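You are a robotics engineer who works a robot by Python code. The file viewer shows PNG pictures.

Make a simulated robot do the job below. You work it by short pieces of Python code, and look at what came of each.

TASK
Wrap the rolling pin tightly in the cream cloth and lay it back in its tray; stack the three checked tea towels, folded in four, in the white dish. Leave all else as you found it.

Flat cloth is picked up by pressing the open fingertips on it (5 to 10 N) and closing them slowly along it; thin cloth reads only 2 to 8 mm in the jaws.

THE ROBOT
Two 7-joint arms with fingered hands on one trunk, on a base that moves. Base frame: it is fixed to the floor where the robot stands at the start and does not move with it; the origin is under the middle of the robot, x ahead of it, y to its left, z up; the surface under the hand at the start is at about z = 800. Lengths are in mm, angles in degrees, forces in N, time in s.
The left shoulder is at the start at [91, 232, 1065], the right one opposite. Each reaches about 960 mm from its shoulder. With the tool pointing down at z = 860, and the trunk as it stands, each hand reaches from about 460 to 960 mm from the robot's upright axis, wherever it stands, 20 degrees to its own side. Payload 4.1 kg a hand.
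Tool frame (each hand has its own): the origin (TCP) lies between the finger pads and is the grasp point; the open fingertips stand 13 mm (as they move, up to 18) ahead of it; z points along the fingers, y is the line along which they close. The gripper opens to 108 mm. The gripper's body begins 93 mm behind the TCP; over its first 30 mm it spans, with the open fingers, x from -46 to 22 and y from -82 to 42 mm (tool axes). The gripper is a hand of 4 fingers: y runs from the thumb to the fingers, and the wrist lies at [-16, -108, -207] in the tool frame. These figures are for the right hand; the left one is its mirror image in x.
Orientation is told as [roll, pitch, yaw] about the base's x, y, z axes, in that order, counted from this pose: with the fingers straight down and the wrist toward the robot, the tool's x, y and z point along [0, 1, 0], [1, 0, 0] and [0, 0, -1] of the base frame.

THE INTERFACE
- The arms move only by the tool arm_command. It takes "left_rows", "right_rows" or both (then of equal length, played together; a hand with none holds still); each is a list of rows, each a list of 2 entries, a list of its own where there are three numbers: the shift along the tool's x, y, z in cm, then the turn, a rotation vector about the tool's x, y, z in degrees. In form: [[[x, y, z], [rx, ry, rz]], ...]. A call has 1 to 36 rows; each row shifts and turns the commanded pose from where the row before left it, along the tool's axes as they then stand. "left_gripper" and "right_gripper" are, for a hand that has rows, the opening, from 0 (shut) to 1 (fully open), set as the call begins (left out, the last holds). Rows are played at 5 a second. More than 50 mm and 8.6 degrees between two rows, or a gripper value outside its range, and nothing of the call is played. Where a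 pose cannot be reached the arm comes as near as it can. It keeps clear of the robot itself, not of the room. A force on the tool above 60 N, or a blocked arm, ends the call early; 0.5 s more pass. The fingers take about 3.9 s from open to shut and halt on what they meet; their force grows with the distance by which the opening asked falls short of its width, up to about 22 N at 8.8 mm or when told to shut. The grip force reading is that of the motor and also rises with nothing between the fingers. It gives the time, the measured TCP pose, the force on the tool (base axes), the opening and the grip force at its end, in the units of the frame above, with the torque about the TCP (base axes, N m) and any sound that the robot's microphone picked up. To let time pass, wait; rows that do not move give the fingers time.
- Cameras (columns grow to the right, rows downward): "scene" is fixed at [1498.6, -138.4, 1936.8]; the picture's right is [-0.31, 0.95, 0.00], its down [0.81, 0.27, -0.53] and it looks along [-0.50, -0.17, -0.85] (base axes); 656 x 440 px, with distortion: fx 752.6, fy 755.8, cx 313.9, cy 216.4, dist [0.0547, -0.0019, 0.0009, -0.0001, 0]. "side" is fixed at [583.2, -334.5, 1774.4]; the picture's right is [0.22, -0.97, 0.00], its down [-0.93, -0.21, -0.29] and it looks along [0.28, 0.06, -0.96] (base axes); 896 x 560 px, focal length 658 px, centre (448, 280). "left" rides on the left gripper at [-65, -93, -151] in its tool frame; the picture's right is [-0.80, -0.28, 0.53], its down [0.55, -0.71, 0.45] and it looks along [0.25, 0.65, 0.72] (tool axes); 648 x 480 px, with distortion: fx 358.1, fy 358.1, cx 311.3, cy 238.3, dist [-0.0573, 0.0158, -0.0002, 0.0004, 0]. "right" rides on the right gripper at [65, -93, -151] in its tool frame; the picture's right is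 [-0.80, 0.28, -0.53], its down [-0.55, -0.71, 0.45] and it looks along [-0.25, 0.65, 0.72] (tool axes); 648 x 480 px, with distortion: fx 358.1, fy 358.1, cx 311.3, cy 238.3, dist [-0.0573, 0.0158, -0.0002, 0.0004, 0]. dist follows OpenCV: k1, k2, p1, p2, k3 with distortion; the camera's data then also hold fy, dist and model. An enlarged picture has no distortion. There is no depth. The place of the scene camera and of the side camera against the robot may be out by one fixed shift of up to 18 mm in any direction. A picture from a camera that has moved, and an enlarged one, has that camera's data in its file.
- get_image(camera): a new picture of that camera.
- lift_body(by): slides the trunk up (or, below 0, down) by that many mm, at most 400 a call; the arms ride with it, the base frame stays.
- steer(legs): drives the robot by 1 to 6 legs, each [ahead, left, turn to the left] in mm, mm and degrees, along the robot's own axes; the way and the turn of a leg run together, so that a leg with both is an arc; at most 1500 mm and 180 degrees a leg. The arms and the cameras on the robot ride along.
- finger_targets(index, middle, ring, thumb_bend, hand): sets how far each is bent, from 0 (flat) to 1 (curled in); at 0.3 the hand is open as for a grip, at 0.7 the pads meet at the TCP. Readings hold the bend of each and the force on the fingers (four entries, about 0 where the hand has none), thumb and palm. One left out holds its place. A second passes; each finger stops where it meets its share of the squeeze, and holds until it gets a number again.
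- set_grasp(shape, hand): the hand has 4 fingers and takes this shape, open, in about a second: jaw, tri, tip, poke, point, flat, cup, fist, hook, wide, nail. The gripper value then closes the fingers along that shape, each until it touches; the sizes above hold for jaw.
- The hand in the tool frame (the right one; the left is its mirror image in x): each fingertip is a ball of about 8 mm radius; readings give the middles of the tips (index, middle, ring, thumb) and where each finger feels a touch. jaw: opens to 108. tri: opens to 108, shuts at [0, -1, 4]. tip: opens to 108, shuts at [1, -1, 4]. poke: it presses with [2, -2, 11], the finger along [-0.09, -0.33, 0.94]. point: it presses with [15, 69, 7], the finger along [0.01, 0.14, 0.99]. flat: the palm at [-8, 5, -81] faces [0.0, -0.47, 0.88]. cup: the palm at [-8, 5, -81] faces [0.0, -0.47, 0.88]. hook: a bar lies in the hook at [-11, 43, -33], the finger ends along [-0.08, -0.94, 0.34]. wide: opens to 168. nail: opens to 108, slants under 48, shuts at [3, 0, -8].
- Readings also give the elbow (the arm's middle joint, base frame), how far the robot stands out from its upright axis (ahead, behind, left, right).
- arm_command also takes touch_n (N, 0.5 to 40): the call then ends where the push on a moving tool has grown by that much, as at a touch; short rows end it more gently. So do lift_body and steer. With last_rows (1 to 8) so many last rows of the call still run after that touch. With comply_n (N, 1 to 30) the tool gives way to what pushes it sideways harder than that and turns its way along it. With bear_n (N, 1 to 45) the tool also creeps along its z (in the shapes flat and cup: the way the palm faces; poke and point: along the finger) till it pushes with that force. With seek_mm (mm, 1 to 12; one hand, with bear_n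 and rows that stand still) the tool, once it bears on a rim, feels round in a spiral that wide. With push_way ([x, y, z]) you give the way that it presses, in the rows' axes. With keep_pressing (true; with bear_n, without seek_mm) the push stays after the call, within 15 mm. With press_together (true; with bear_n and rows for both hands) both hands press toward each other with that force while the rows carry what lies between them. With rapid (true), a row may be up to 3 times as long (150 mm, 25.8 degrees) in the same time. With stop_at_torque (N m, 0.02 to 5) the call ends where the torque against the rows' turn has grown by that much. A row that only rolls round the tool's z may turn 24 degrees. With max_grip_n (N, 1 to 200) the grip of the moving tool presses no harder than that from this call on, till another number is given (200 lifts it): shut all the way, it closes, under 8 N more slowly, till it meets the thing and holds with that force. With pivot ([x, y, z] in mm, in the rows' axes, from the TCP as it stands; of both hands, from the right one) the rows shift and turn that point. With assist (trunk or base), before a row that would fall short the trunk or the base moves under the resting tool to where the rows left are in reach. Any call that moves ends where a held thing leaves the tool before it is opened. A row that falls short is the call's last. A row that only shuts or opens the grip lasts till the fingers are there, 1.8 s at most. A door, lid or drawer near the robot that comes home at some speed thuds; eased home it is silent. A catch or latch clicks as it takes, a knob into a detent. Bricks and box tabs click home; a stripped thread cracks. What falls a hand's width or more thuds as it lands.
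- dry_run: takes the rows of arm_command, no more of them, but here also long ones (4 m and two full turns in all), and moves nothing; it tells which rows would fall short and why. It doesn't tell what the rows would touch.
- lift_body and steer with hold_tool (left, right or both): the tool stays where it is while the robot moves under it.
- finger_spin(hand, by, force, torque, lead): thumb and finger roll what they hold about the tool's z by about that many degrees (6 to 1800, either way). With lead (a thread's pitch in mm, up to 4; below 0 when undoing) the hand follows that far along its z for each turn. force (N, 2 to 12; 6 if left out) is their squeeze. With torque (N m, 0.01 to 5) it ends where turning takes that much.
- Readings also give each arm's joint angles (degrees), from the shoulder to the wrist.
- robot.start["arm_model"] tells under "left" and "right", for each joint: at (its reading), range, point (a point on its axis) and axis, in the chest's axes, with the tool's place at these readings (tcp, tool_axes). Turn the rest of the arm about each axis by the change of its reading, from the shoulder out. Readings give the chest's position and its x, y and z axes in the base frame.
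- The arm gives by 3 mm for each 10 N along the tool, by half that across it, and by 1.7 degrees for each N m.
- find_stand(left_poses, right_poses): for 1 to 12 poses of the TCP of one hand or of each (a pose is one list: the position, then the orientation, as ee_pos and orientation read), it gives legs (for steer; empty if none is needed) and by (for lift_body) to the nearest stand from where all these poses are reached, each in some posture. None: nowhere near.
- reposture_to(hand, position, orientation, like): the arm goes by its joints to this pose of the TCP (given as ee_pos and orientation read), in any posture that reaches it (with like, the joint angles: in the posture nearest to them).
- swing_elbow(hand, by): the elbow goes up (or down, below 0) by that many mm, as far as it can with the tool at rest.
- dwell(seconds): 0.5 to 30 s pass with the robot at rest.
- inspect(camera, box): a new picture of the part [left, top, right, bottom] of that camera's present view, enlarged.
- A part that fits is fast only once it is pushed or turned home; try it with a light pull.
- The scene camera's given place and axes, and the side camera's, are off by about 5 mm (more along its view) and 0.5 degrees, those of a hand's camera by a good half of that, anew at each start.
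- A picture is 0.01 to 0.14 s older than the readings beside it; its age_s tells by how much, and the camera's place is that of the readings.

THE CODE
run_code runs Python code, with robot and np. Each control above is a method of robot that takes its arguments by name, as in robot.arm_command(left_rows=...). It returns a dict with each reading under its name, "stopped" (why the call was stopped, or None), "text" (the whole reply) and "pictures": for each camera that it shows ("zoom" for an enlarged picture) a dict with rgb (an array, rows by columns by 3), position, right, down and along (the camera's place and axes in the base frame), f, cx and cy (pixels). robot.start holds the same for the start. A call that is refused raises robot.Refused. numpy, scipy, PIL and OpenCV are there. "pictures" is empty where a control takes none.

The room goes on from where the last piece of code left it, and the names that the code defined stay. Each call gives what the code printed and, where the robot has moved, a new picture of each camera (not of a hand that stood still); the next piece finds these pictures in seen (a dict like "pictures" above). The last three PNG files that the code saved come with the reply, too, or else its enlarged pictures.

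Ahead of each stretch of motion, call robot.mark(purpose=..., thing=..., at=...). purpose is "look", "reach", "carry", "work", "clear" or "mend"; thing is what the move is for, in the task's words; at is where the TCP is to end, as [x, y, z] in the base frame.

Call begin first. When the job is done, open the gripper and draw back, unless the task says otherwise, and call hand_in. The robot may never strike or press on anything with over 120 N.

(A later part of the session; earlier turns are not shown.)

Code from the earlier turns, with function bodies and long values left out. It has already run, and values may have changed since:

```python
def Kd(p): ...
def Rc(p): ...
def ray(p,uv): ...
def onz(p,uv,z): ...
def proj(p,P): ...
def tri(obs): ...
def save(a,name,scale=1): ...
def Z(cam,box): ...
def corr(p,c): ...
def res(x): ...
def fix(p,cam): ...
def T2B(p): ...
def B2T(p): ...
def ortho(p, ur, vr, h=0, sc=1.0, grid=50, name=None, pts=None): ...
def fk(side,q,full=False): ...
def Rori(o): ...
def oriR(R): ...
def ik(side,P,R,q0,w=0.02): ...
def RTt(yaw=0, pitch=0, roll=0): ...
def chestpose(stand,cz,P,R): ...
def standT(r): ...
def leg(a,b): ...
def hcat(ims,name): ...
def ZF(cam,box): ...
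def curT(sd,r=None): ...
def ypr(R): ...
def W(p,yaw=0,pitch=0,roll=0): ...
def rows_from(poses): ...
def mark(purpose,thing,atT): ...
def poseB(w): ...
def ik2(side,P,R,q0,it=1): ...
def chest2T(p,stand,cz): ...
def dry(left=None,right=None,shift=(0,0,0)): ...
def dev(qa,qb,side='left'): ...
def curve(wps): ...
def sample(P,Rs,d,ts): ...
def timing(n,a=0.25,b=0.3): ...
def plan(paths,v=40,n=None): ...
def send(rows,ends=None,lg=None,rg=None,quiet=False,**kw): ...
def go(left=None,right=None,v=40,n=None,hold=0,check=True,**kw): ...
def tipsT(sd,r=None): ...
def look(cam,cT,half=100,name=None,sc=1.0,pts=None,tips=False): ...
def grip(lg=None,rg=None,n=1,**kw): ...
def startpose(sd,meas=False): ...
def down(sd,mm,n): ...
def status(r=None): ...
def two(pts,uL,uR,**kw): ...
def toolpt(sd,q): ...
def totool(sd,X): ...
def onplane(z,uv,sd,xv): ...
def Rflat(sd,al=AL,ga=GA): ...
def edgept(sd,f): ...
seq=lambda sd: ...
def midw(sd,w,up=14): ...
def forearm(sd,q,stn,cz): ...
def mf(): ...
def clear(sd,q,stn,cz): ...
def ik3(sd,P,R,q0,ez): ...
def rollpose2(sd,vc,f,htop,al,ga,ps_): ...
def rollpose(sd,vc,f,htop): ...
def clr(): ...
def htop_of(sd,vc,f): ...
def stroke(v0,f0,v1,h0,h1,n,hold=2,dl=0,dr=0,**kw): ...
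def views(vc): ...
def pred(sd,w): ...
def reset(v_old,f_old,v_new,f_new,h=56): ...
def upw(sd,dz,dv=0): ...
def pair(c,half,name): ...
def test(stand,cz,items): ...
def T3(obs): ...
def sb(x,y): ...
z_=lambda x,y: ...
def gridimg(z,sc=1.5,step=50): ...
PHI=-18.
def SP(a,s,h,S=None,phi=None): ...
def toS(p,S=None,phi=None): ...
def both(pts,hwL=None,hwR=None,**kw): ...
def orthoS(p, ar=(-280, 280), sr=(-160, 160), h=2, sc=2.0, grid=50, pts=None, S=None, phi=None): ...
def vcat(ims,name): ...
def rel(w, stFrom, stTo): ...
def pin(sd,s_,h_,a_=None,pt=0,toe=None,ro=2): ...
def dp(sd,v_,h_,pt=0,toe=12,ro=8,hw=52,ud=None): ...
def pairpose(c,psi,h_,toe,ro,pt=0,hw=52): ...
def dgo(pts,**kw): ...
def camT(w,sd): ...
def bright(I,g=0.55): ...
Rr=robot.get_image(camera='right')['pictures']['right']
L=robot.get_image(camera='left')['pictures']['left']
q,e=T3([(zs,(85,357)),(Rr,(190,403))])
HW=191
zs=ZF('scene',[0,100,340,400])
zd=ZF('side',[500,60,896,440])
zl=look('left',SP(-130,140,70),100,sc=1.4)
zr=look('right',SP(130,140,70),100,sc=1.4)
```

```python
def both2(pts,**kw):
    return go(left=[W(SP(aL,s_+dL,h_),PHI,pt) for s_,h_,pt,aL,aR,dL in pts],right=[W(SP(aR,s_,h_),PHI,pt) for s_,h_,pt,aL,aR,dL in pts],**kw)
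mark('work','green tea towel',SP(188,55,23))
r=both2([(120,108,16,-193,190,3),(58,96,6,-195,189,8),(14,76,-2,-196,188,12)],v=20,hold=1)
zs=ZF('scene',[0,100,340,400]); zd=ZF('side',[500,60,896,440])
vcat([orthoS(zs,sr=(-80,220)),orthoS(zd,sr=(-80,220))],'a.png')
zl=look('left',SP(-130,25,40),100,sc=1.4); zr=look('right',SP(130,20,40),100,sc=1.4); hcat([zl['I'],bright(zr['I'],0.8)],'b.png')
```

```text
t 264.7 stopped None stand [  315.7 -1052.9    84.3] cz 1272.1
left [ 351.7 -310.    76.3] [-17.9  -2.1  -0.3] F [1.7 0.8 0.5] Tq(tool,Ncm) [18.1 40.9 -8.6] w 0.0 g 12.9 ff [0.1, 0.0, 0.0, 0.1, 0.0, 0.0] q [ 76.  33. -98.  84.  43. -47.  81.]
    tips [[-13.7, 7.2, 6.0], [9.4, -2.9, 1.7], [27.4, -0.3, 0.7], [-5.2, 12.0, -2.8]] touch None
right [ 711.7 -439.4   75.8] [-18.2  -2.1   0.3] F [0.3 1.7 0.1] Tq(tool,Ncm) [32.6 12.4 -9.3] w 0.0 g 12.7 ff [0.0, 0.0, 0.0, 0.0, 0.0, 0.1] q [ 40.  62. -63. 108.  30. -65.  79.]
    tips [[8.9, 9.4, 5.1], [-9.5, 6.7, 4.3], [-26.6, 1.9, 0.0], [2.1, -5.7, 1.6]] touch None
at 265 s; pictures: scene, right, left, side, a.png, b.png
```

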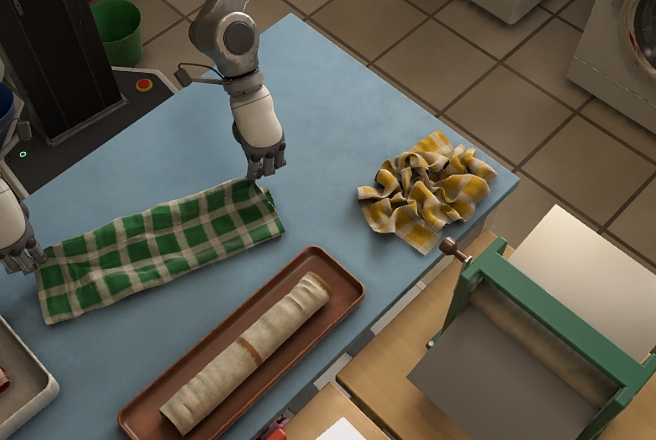

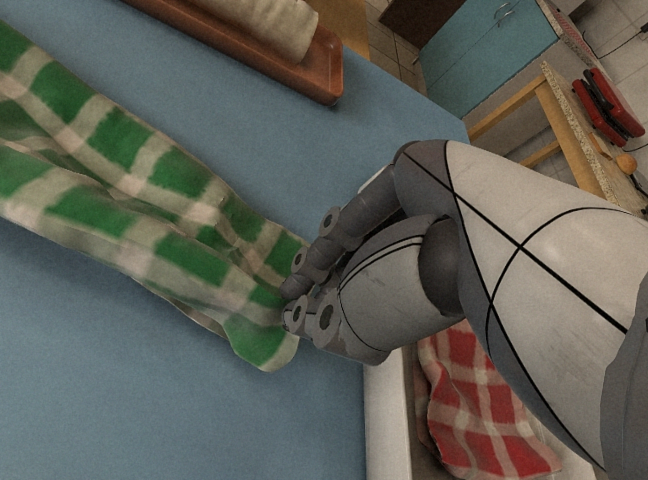

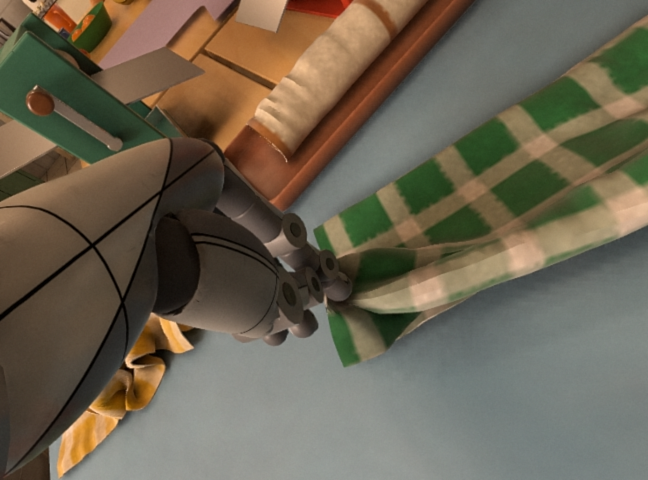

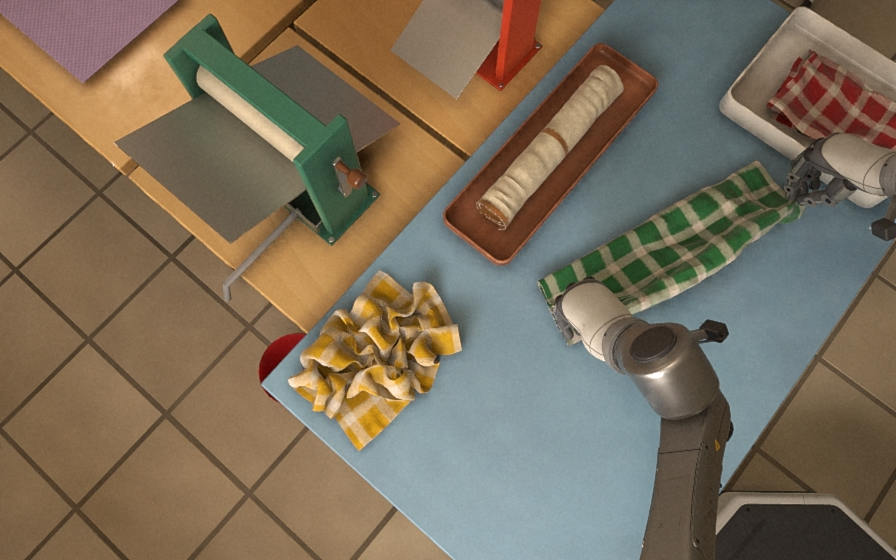

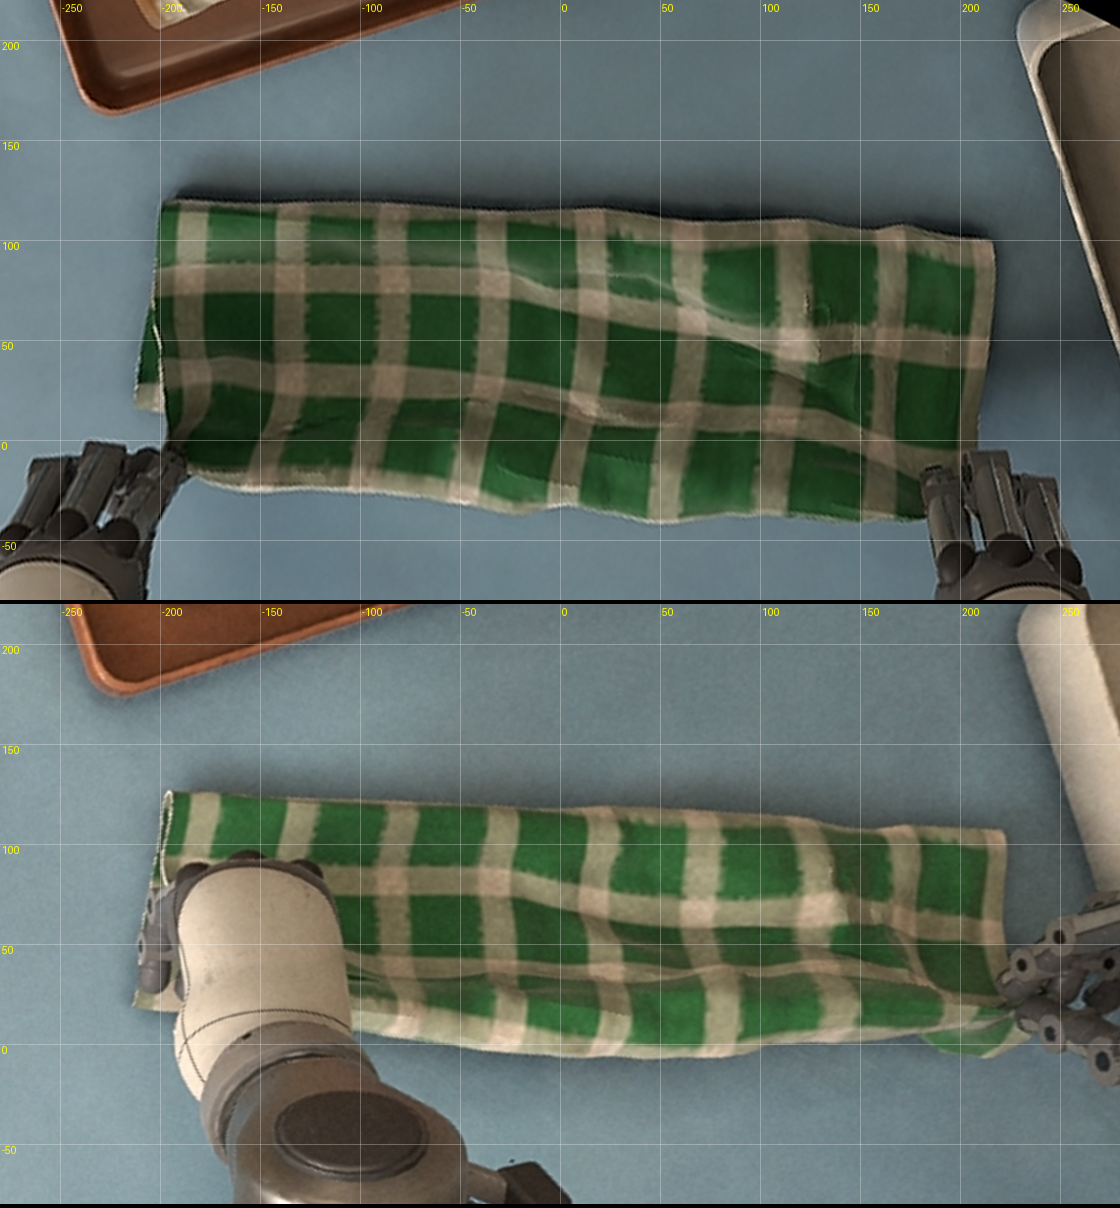

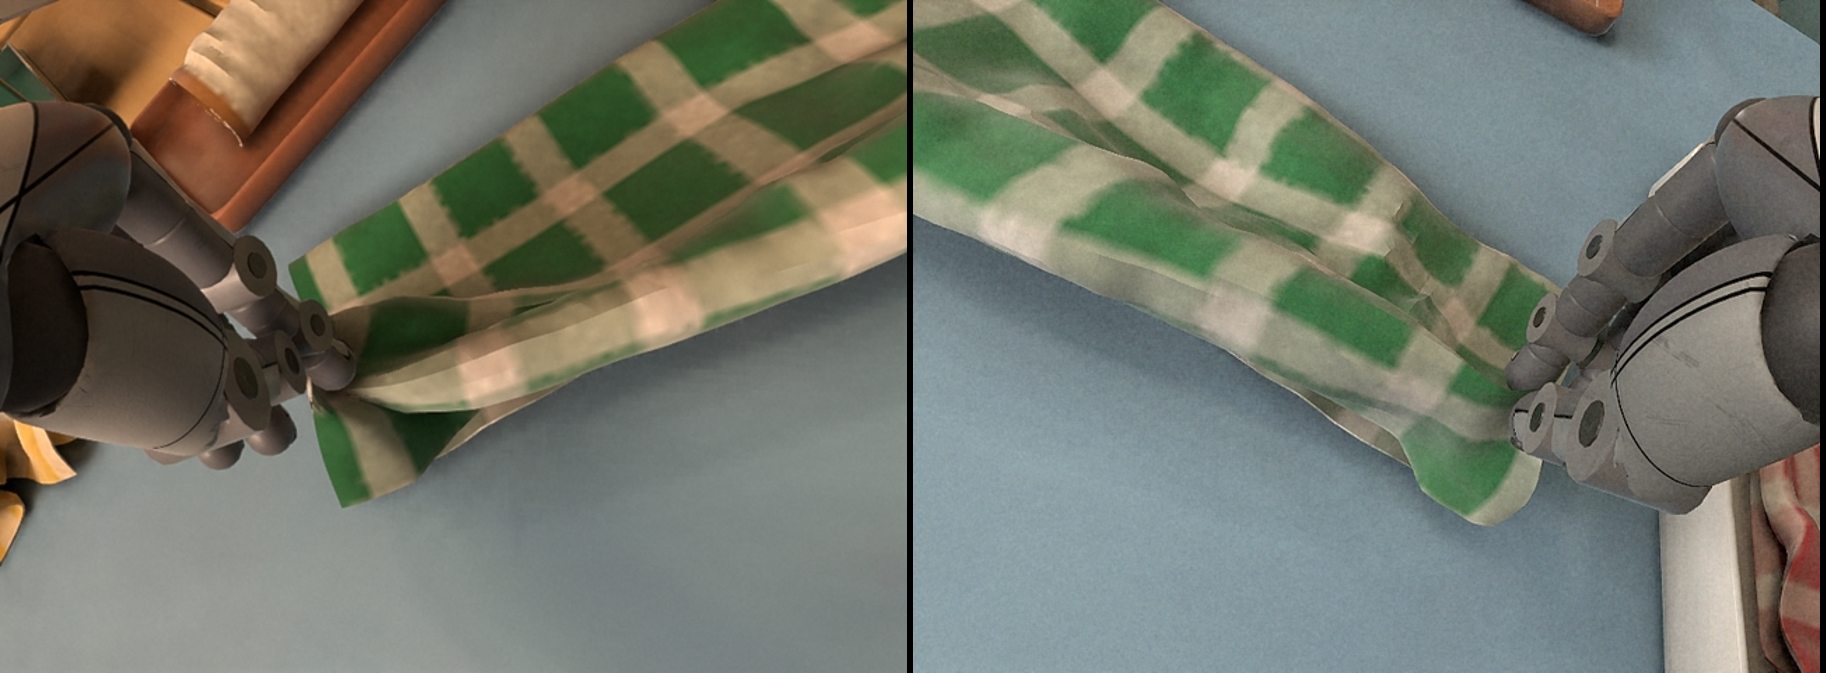

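```python
r=both2([(10,58,-6,-198,190,12),(22,50,-8,-198,191,12),(42,42,-8,-198,192,11)],v=10)
zs=ZF('scene',[0,100,340,400]); zd=ZF('side',[500,60,896,440])
vcat([orthoS(zs,sr=(-60,180),h=8),orthoS(zd,sr=(-60,180),h=8)],'a.png')
zl=look('left',SP(-130,45,20),100,sc=1.4); zr=look('right',SP(130,40,20),100,sc=1.4); hcat([zl['I'],bright(zr['I'],0.8)],'b.png')
```

```text
t 266.8 stopped None stand [  315.7 -1052.9    84.3] cz 1272.1
left [ 358.3 -283.2   41.5] [-18.3  -8.1   0.1] F [ 2.  -1.7  0.5] Tq(tool,Ncm) [-12.7  53.2 -27.8] w 0.0 g 12.7 ff [0.1, 0.0, 0.0, 0.0, 0.0, 0.0] q [ 76.  25. -99.  68.  59. -43.  66.]
    tips [[-13.7, 7.2, 6.0], [9.4, -2.9, 1.7], [27.4, -0.3, 0.7], [-5.2, 12.0, -2.8]] touch None
right [ 726.2 -414.5   42.5] [-17.9  -7.8  -0.4] F [0.  1.  0.6] Tq(tool,Ncm) [ 27.7 -18.4  -5.7] w 0.0 g 13.3 ff [0.0, 0.0, 0.0, 0.1, 0.0, 0.0] q [ 44.  57. -64.  96.  38. -62.  70.]
    tips [[8.9, 9.4, 5.1], [-9.5, 6.7, 4.3], [-26.6, 1.9, 0.0], [2.1, -5.7, 1.6]] touch None
at 267 s; pictures: scene, right, left, side, a.png, b.png
```

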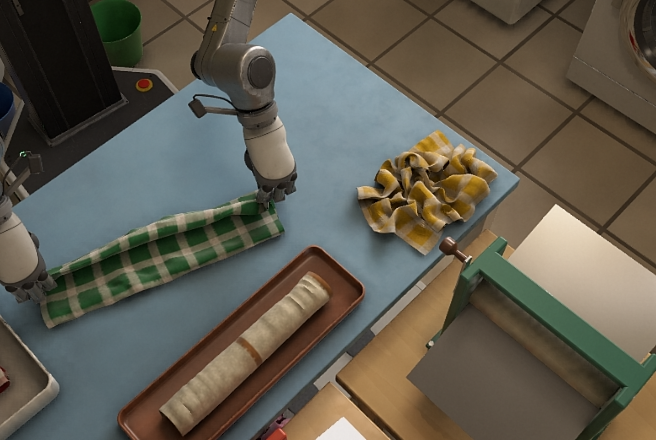

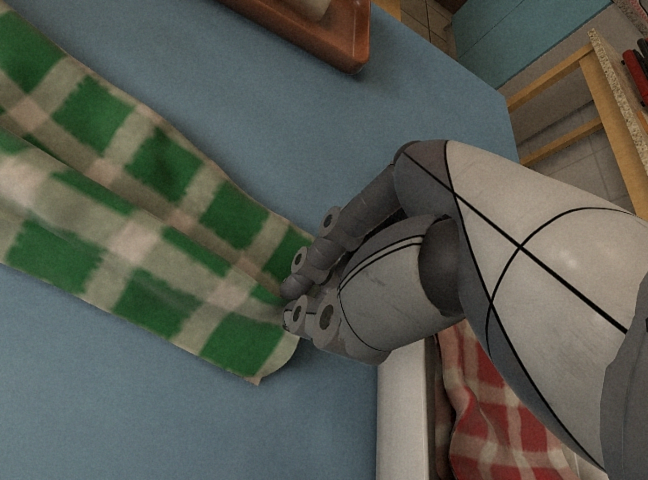

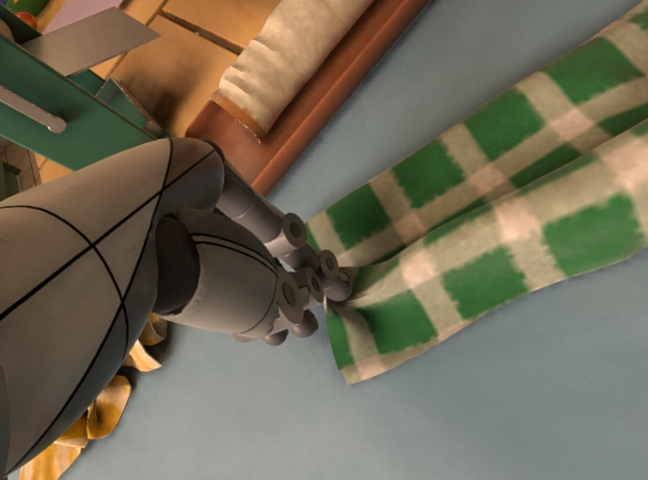

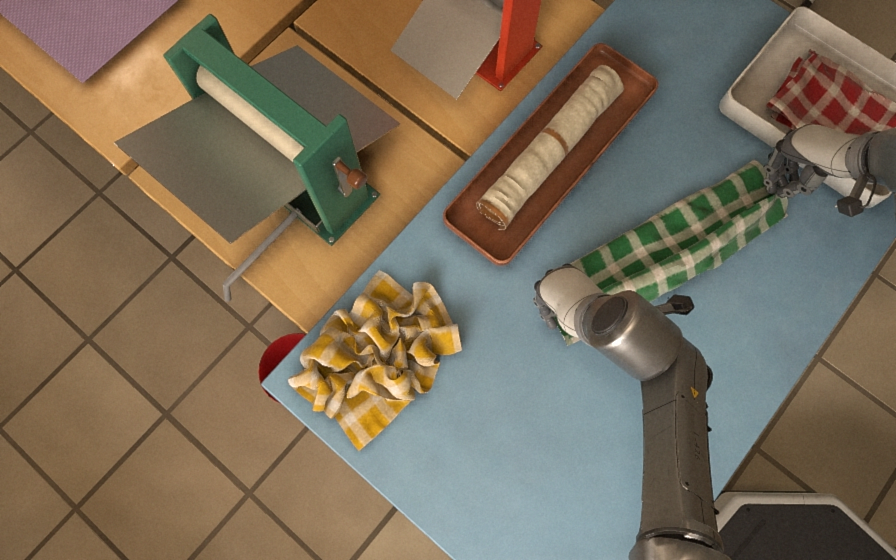

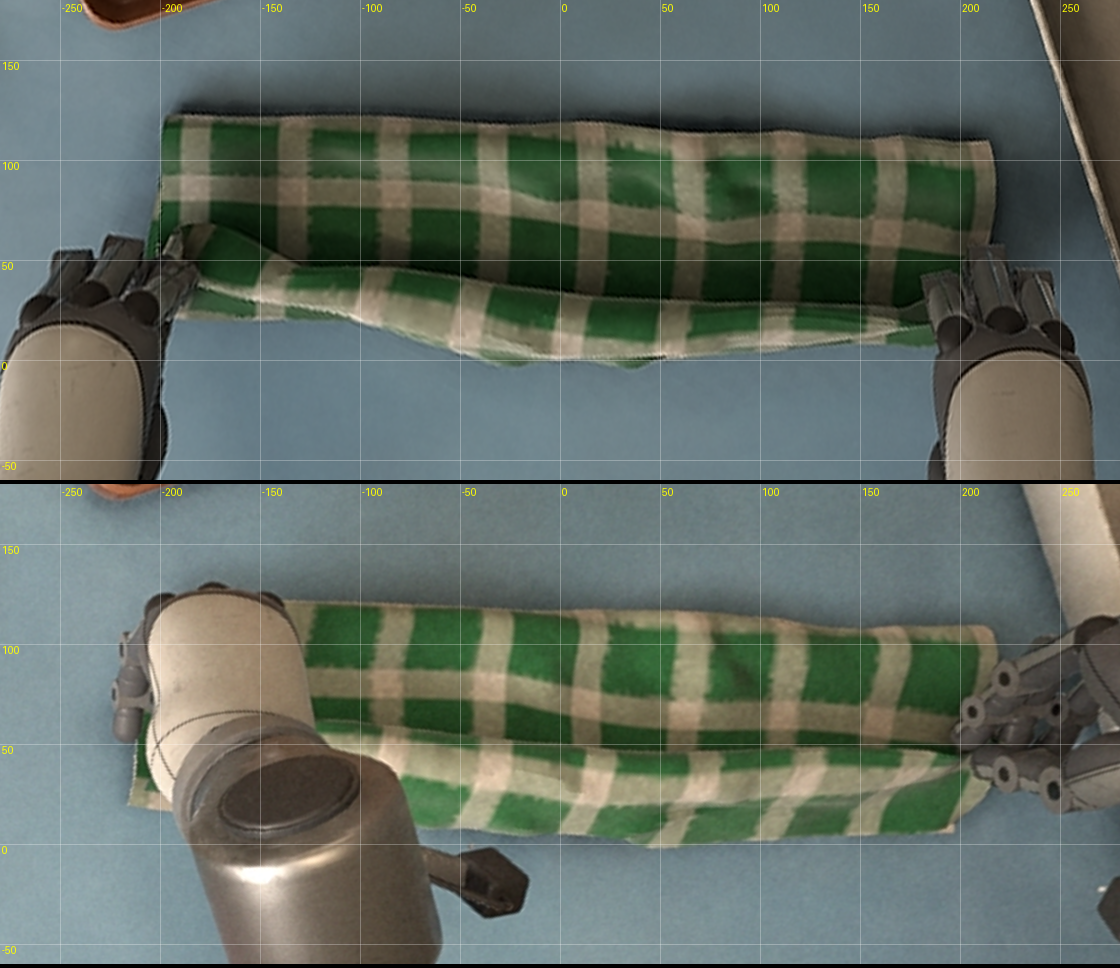

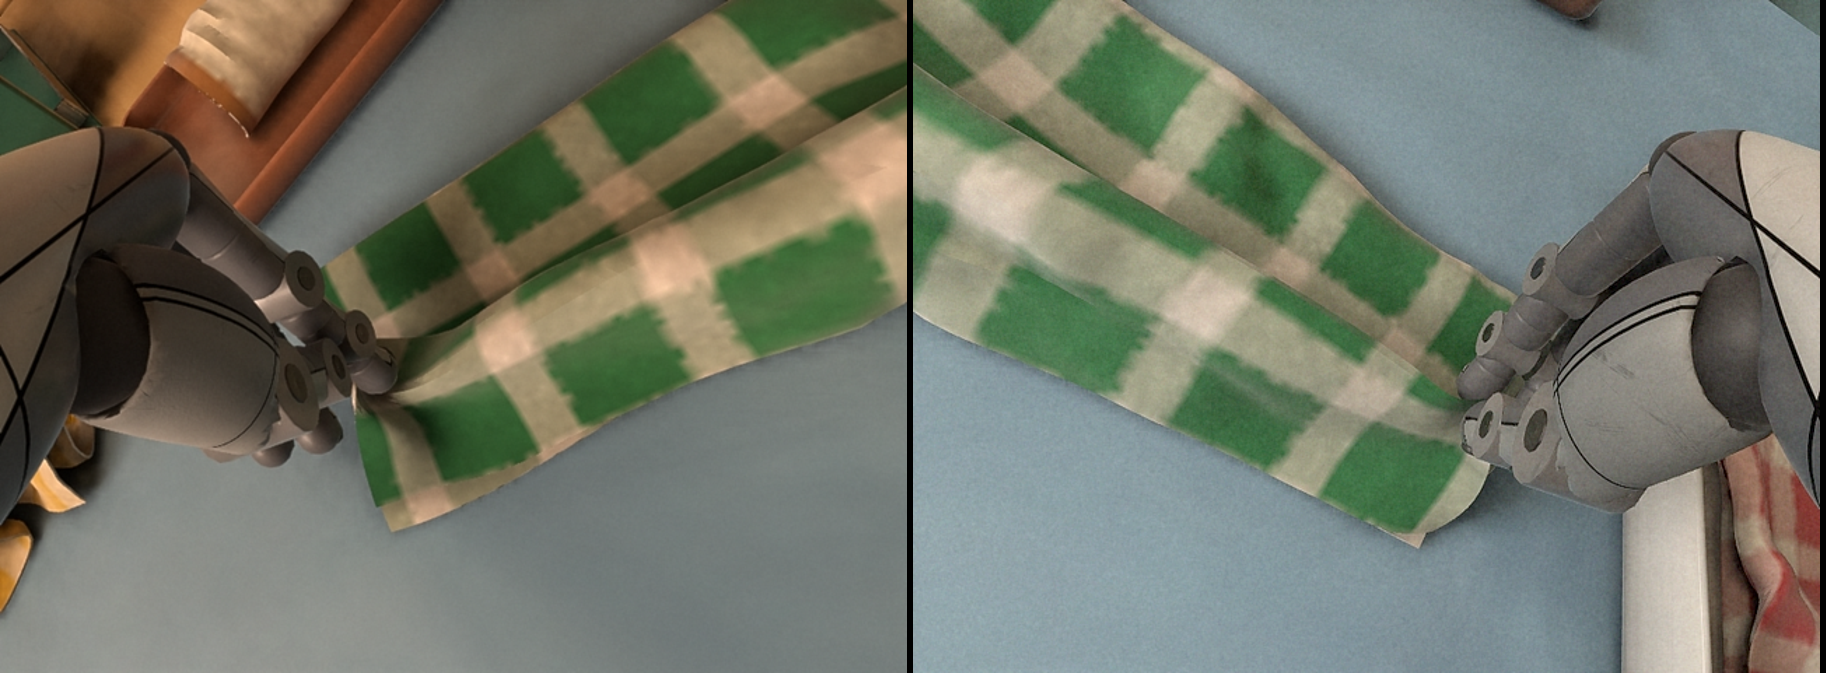

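```python
mark('mend','green tea towel',SP(190,68,23))
r=both2([(72,52,-4,-198,192,10),(108,76,4,-197,192,10),(128,94,8,-196,193,9),(104,88,0,-196,193,10),(82,74,-8,-197,192,11)],v=16,hold=1)
zs=ZF('scene',[0,100,340,400]); zd=ZF('side',[500,60,896,440])
vcat([orthoS(zs,sr=(-40,200),h=8),orthoS(zd,sr=(-40,200),h=8)],'a.png')
zl=look('left',SP(-130,85,40),100,sc=1.4); zr=look('right',SP(130,80,40),100,sc=1.4); hcat([zl['I'],bright(zr['I'],0.8)],'b.png')
```

```text
t 272.1 stopped None stand [  315.7 -1052.9    84.3] cz 1272.1
left [ 371.  -246.    74.9] [-18.   -7.7   0.1] F [1.5 2.1 0.2] Tq(tool,Ncm) [37.3 34.3 -6.6] w 0.0 g 12.7 ff [0.1, 0.0, 0.1, 0.0, 0.1, 0.0] q [ 80.  21. -98.  59.  69. -43.  57.]
    tips [[-13.7, 7.2, 6.0], [9.4, -2.9, 1.7], [27.4, -0.3, 0.7], [-5.2, 12.0, -2.8]] touch None
right [ 738.4 -376.2   74. ] [-18.2  -7.9   0.1] F [0.  0.4 0.9] Tq(tool,Ncm) [ 11.3  21.2 -12. ] w 0.0 g 13.2 ff [0.1, 0.0, 0.0, 0.0, 0.1, 0.0] q [ 49.  56. -64.  91.  45. -61.  66.]
    tips [[8.9, 9.4, 5.1], [-9.5, 6.7, 4.3], [-26.6, 1.9, 0.0], [2.1, -5.7, 1.6]] touch None
at 272 s; pictures: scene, right, left, side, a.png, b.png
```

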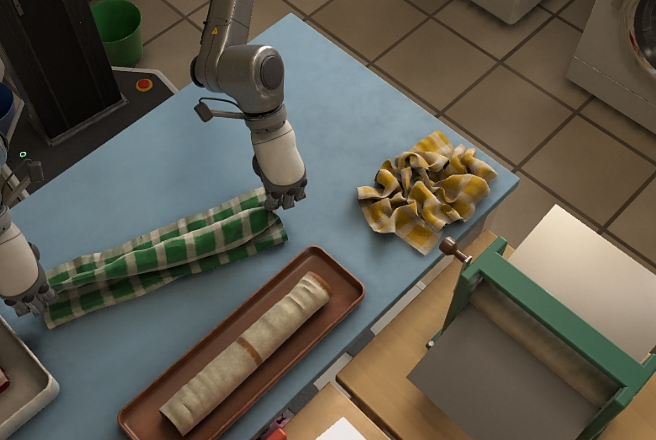

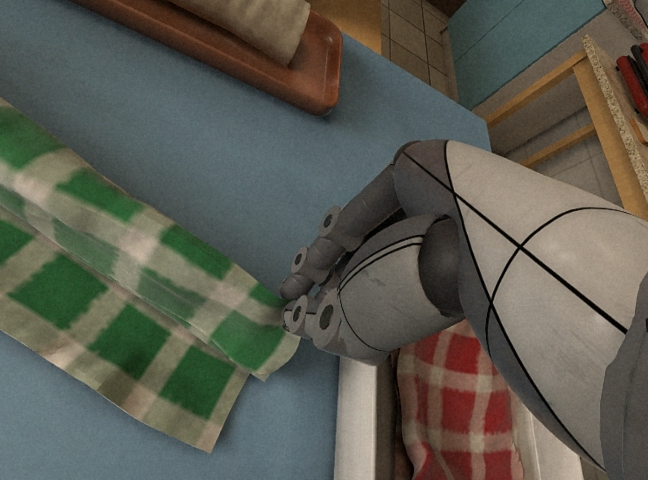

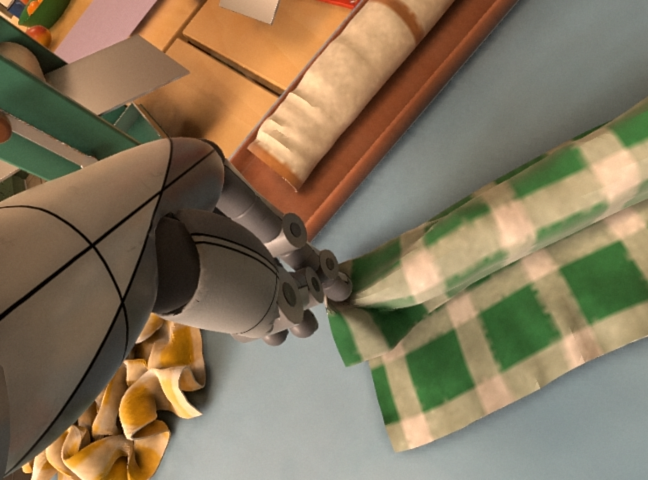

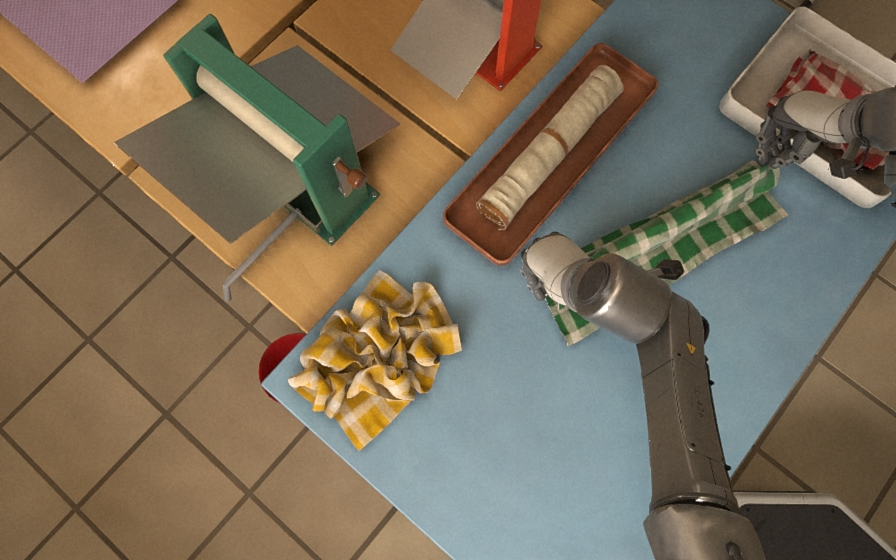

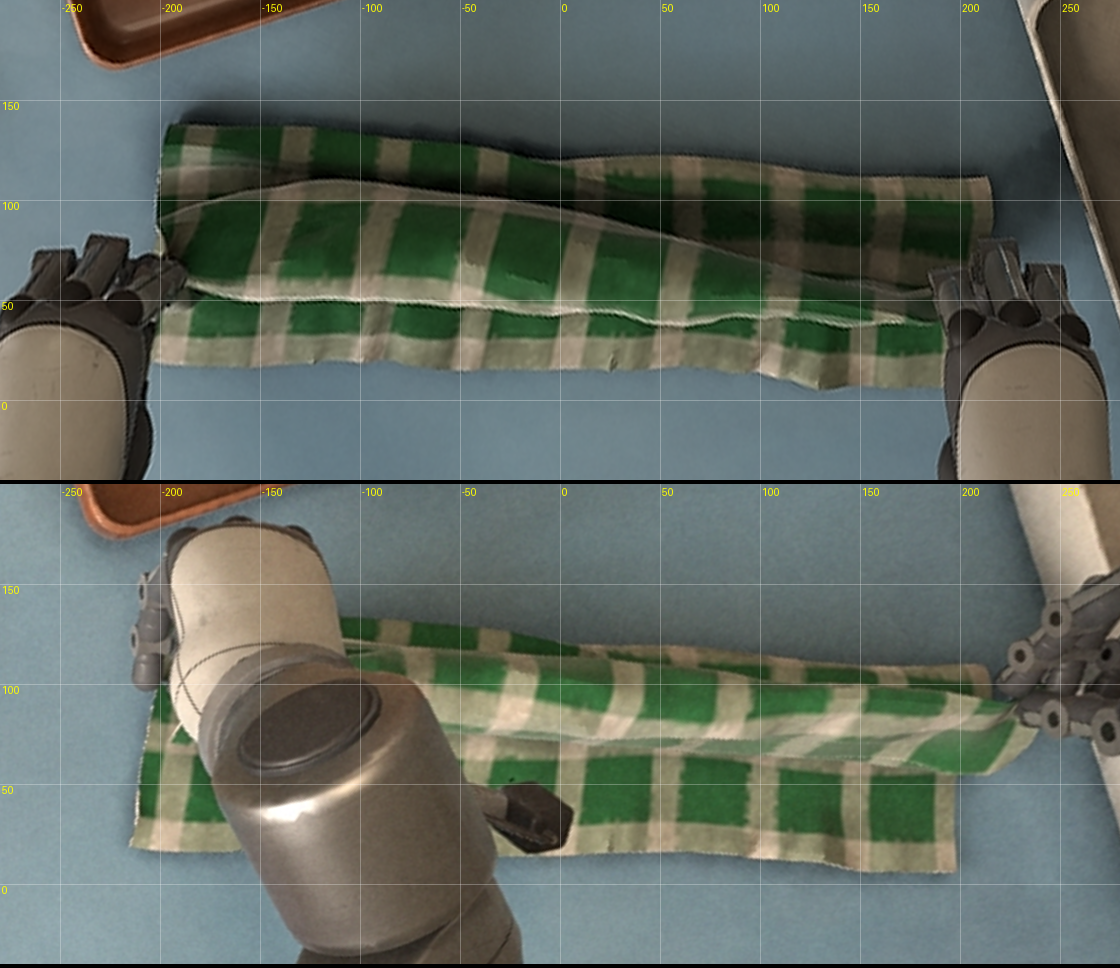

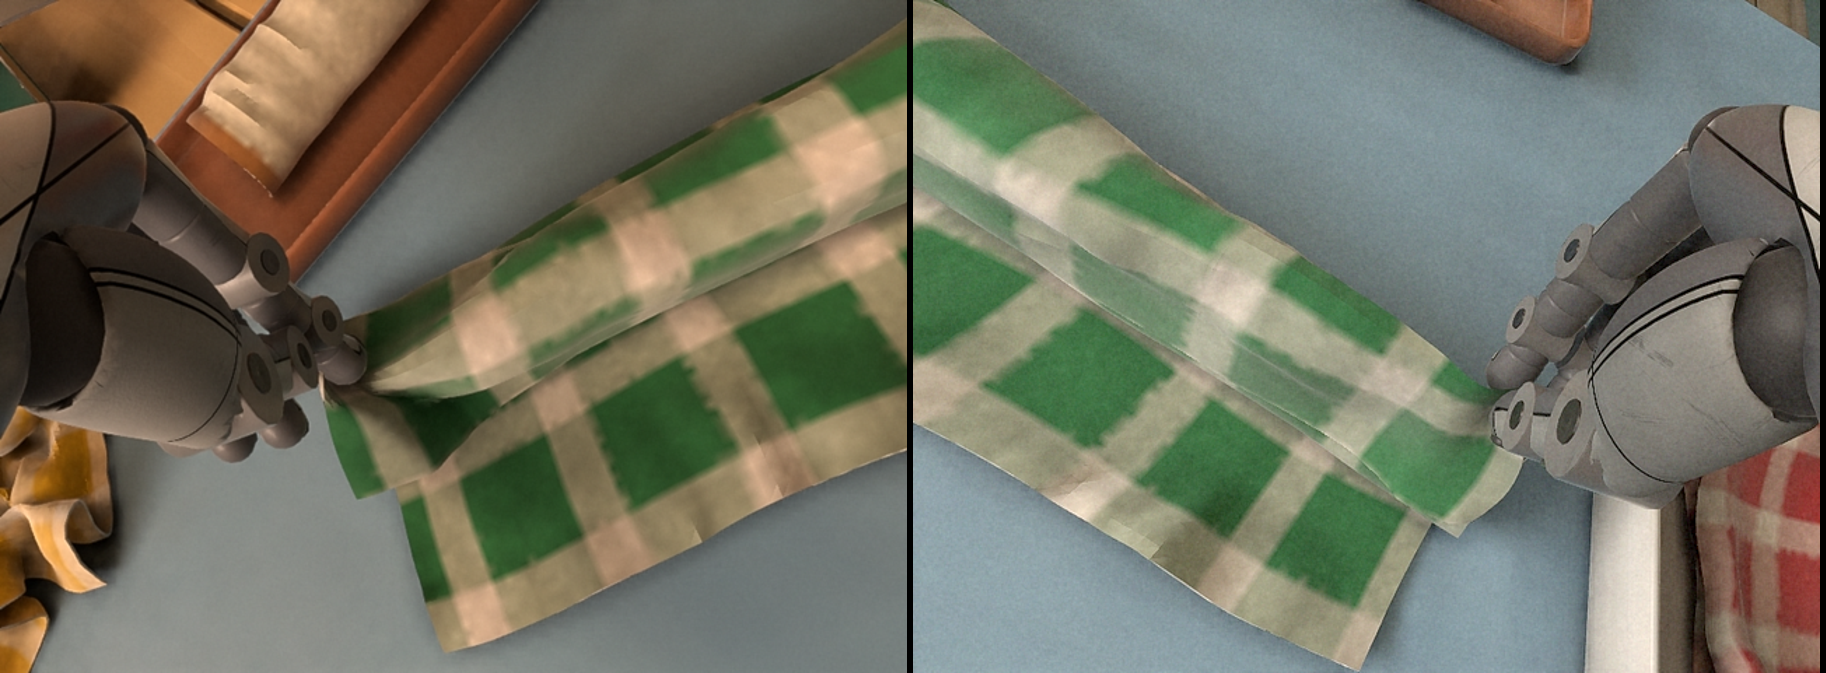

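```python
r=both2([(125,104,6,-196,193,9),(172,103,20,-194,194,6),(193,84,25,-193,195,4)],v=18,quiet=True)
zs=ZF('scene',[0,100,340,400]); zd=ZF('side',[500,60,896,440]); status(); print(clr())
vcat([orthoS(zs,sr=(-40,220),h=4),orthoS(zd,sr=(-40,220),h=4)],'a.png')
```

```text
t 275.5 stopped None stand [  315.7 -1052.9    84.3] cz 1273.0
left [ 407.9 -147.6   83.3] [-17.8  24.9  -0.2] F [ 1.7 -0.2  0.2] Tq(tool,Ncm) [ 0.4 44.1 -2.7] w 0.0 g 13.0 ff [0.1, 0.0, 0.0, 0.1, 0.1, 0.0] q [ 67.  10. -88.  30.   6. -19.  94.]
    tips [[-14.1, 6.4, 6.0], [9.4, -2.9, 1.7], [27.4, -0.3, 0.7], [-5.2, 10.7, -3.1]] touch None
right [ 774.6 -272.5   83.5] [-18.1  25.    0.1] F [ 0.  -1.   1.2] Tq(tool,Ncm) [ 29.7  12.8 -20.5] w 0.0 g 12.7 ff [0.0, 0.0, 0.1, 0.0, 0.0, 0.1] q [ 41.  47. -57.  73.  -4. -40.  85.]
    tips [[9.1, 8.2, 5.1], [-9.5, 6.7, 4.3], [-26.2, 1.2, 0.7], [2.1, -5.7, 1.6]] touch None
{'left': 132, 'right': 132}
at 276 s; pictures: scene, right, left, side, a.png
```

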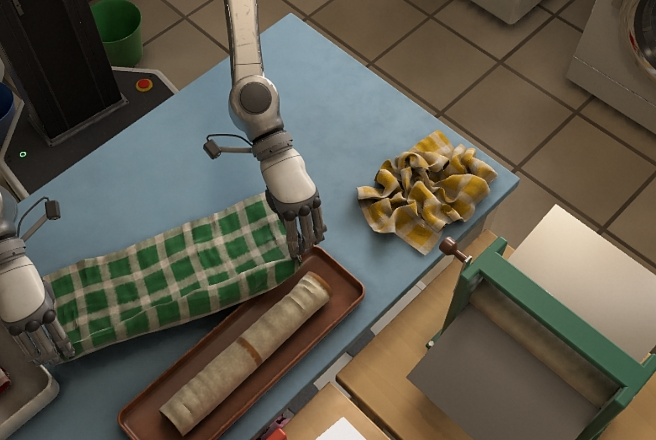

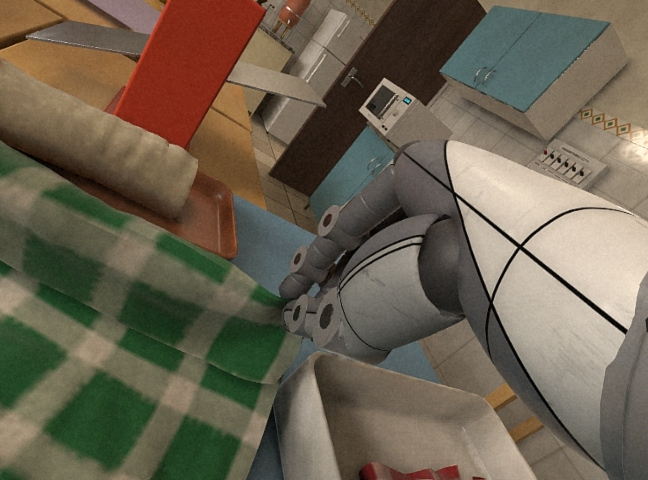

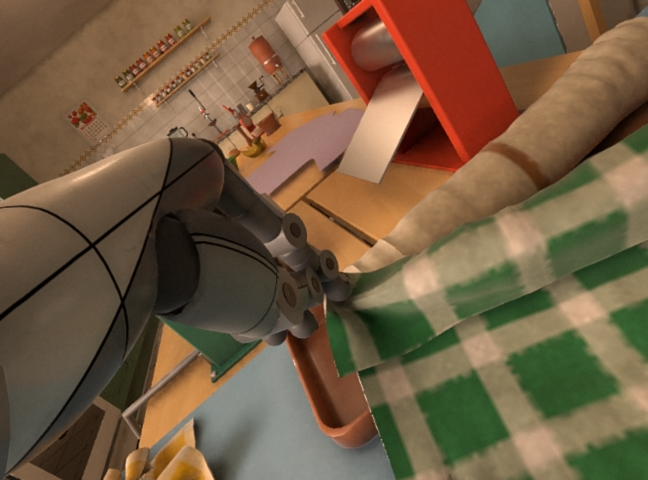

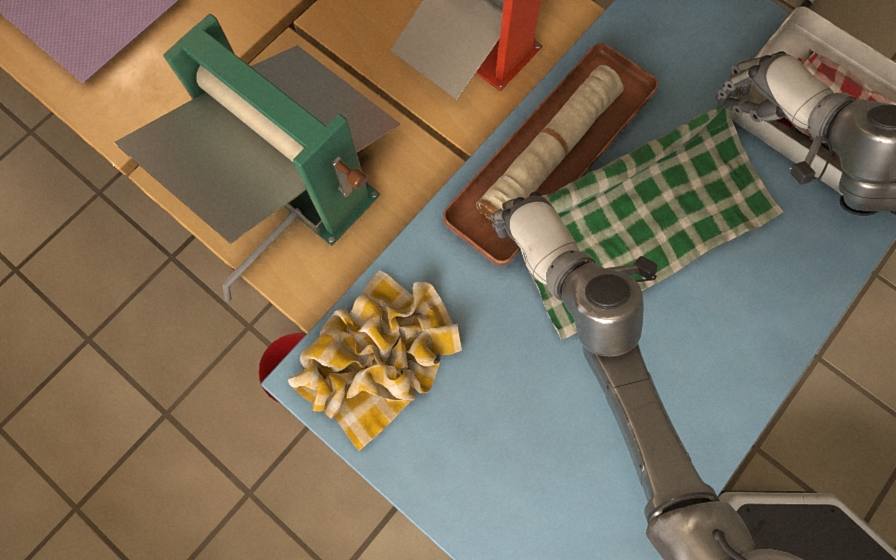

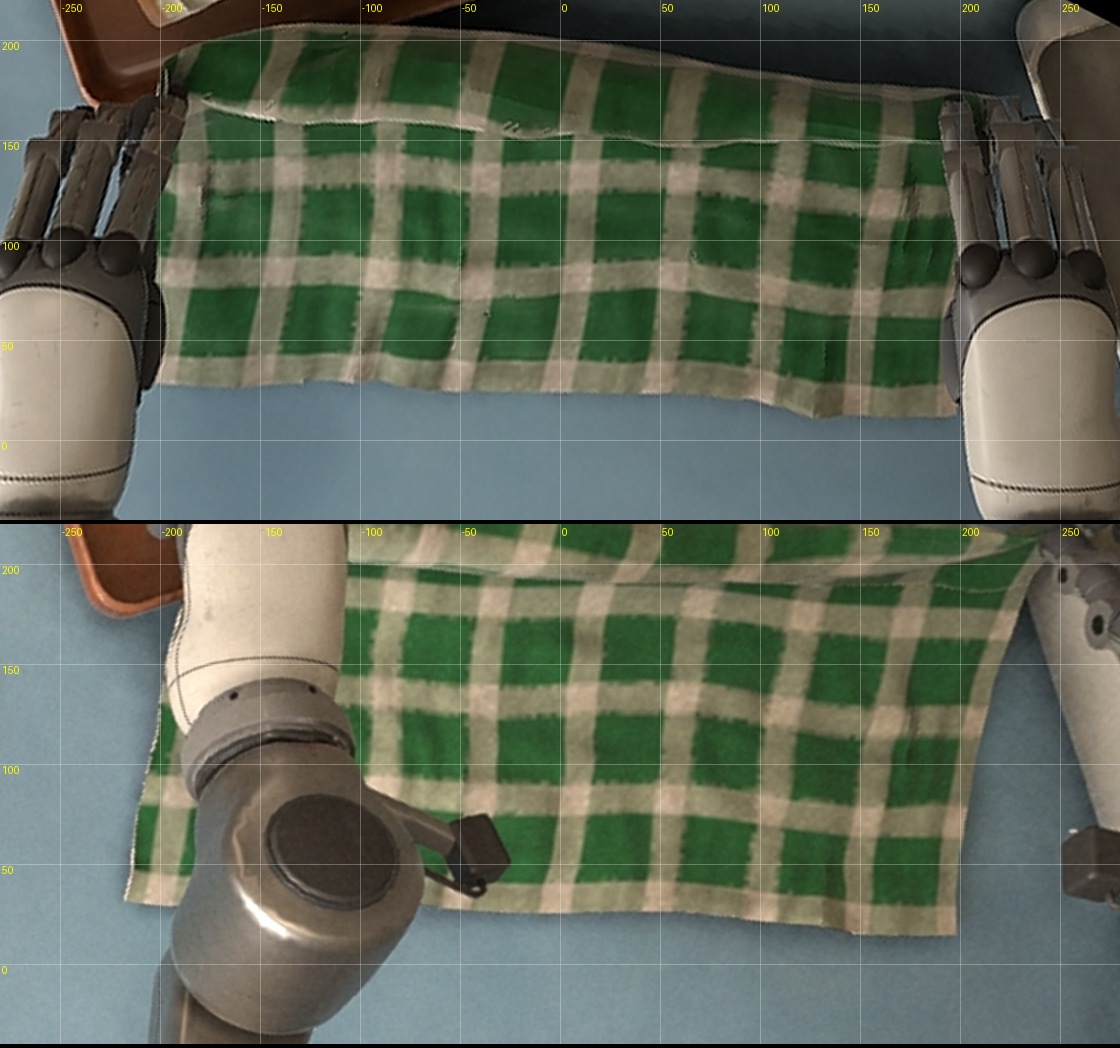

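```python
mark('work','green tea towel',SP(190,70,23))
r=both2([(158,80,16,-195,194,9),(118,73,4,-197,193,13),(84,68,-6,-199,191,16),(78,56,-8,-199,191,16)],v=16,hold=1)
zs=ZF('scene',[0,100,340,400]); zd=ZF('side',[500,60,896,440])
vcat([orthoS(zs,sr=(-20,220),h=8),orthoS(zd,sr=(-20,220),h=8)],'a.png')
zl=look('left',SP(-130,85,30),100,sc=1.4); zr=look('right',SP(130,75,30),100,sc=1.4); hcat([zl['I'],bright(zr['I'],0.8)],'b.png')
```

```text
t 279.7 stopped None stand [  315.7 -1052.9    84.3] cz 1272.5
left [ 369.2 -244.4   56.6] [-18.1  -8.    0.2] F [2.2 0.  0.2] Tq(tool,Ncm) [ 11.3  33.2 -17.8] w 0.0 g 12.6 ff [0.0, 0.1, 0.0, 0.1, 0.1, 0.0] q [  79.   19. -100.   55.   71.  -41.   55.]
    tips [[-14.1, 6.4, 6.0], [9.4, -2.9, 1.7], [27.4, -0.3, 0.7], [-5.2, 11.9, -2.6]] touch None
right [ 736.9 -379.3   56.5] [-18.1  -8.   -0.2] F [-0.6 -0.2 -0.7] Tq(tool,Ncm) [ -5.    0.8 -19.3] w 0.0 g 13.4 ff [0.0, 0.0, 0.0, 0.0, 0.0, 0.0] q [ 48.  56. -65.  90.  43. -60.  66.]
    tips [[8.5, 8.9, 4.8], [-9.5, 6.7, 4.3], [-26.2, 1.2, 0.7], [2.1, -3.5, 1.7]] touch None
at 280 s; pictures: scene, right, left, side, a.png, b.png
```

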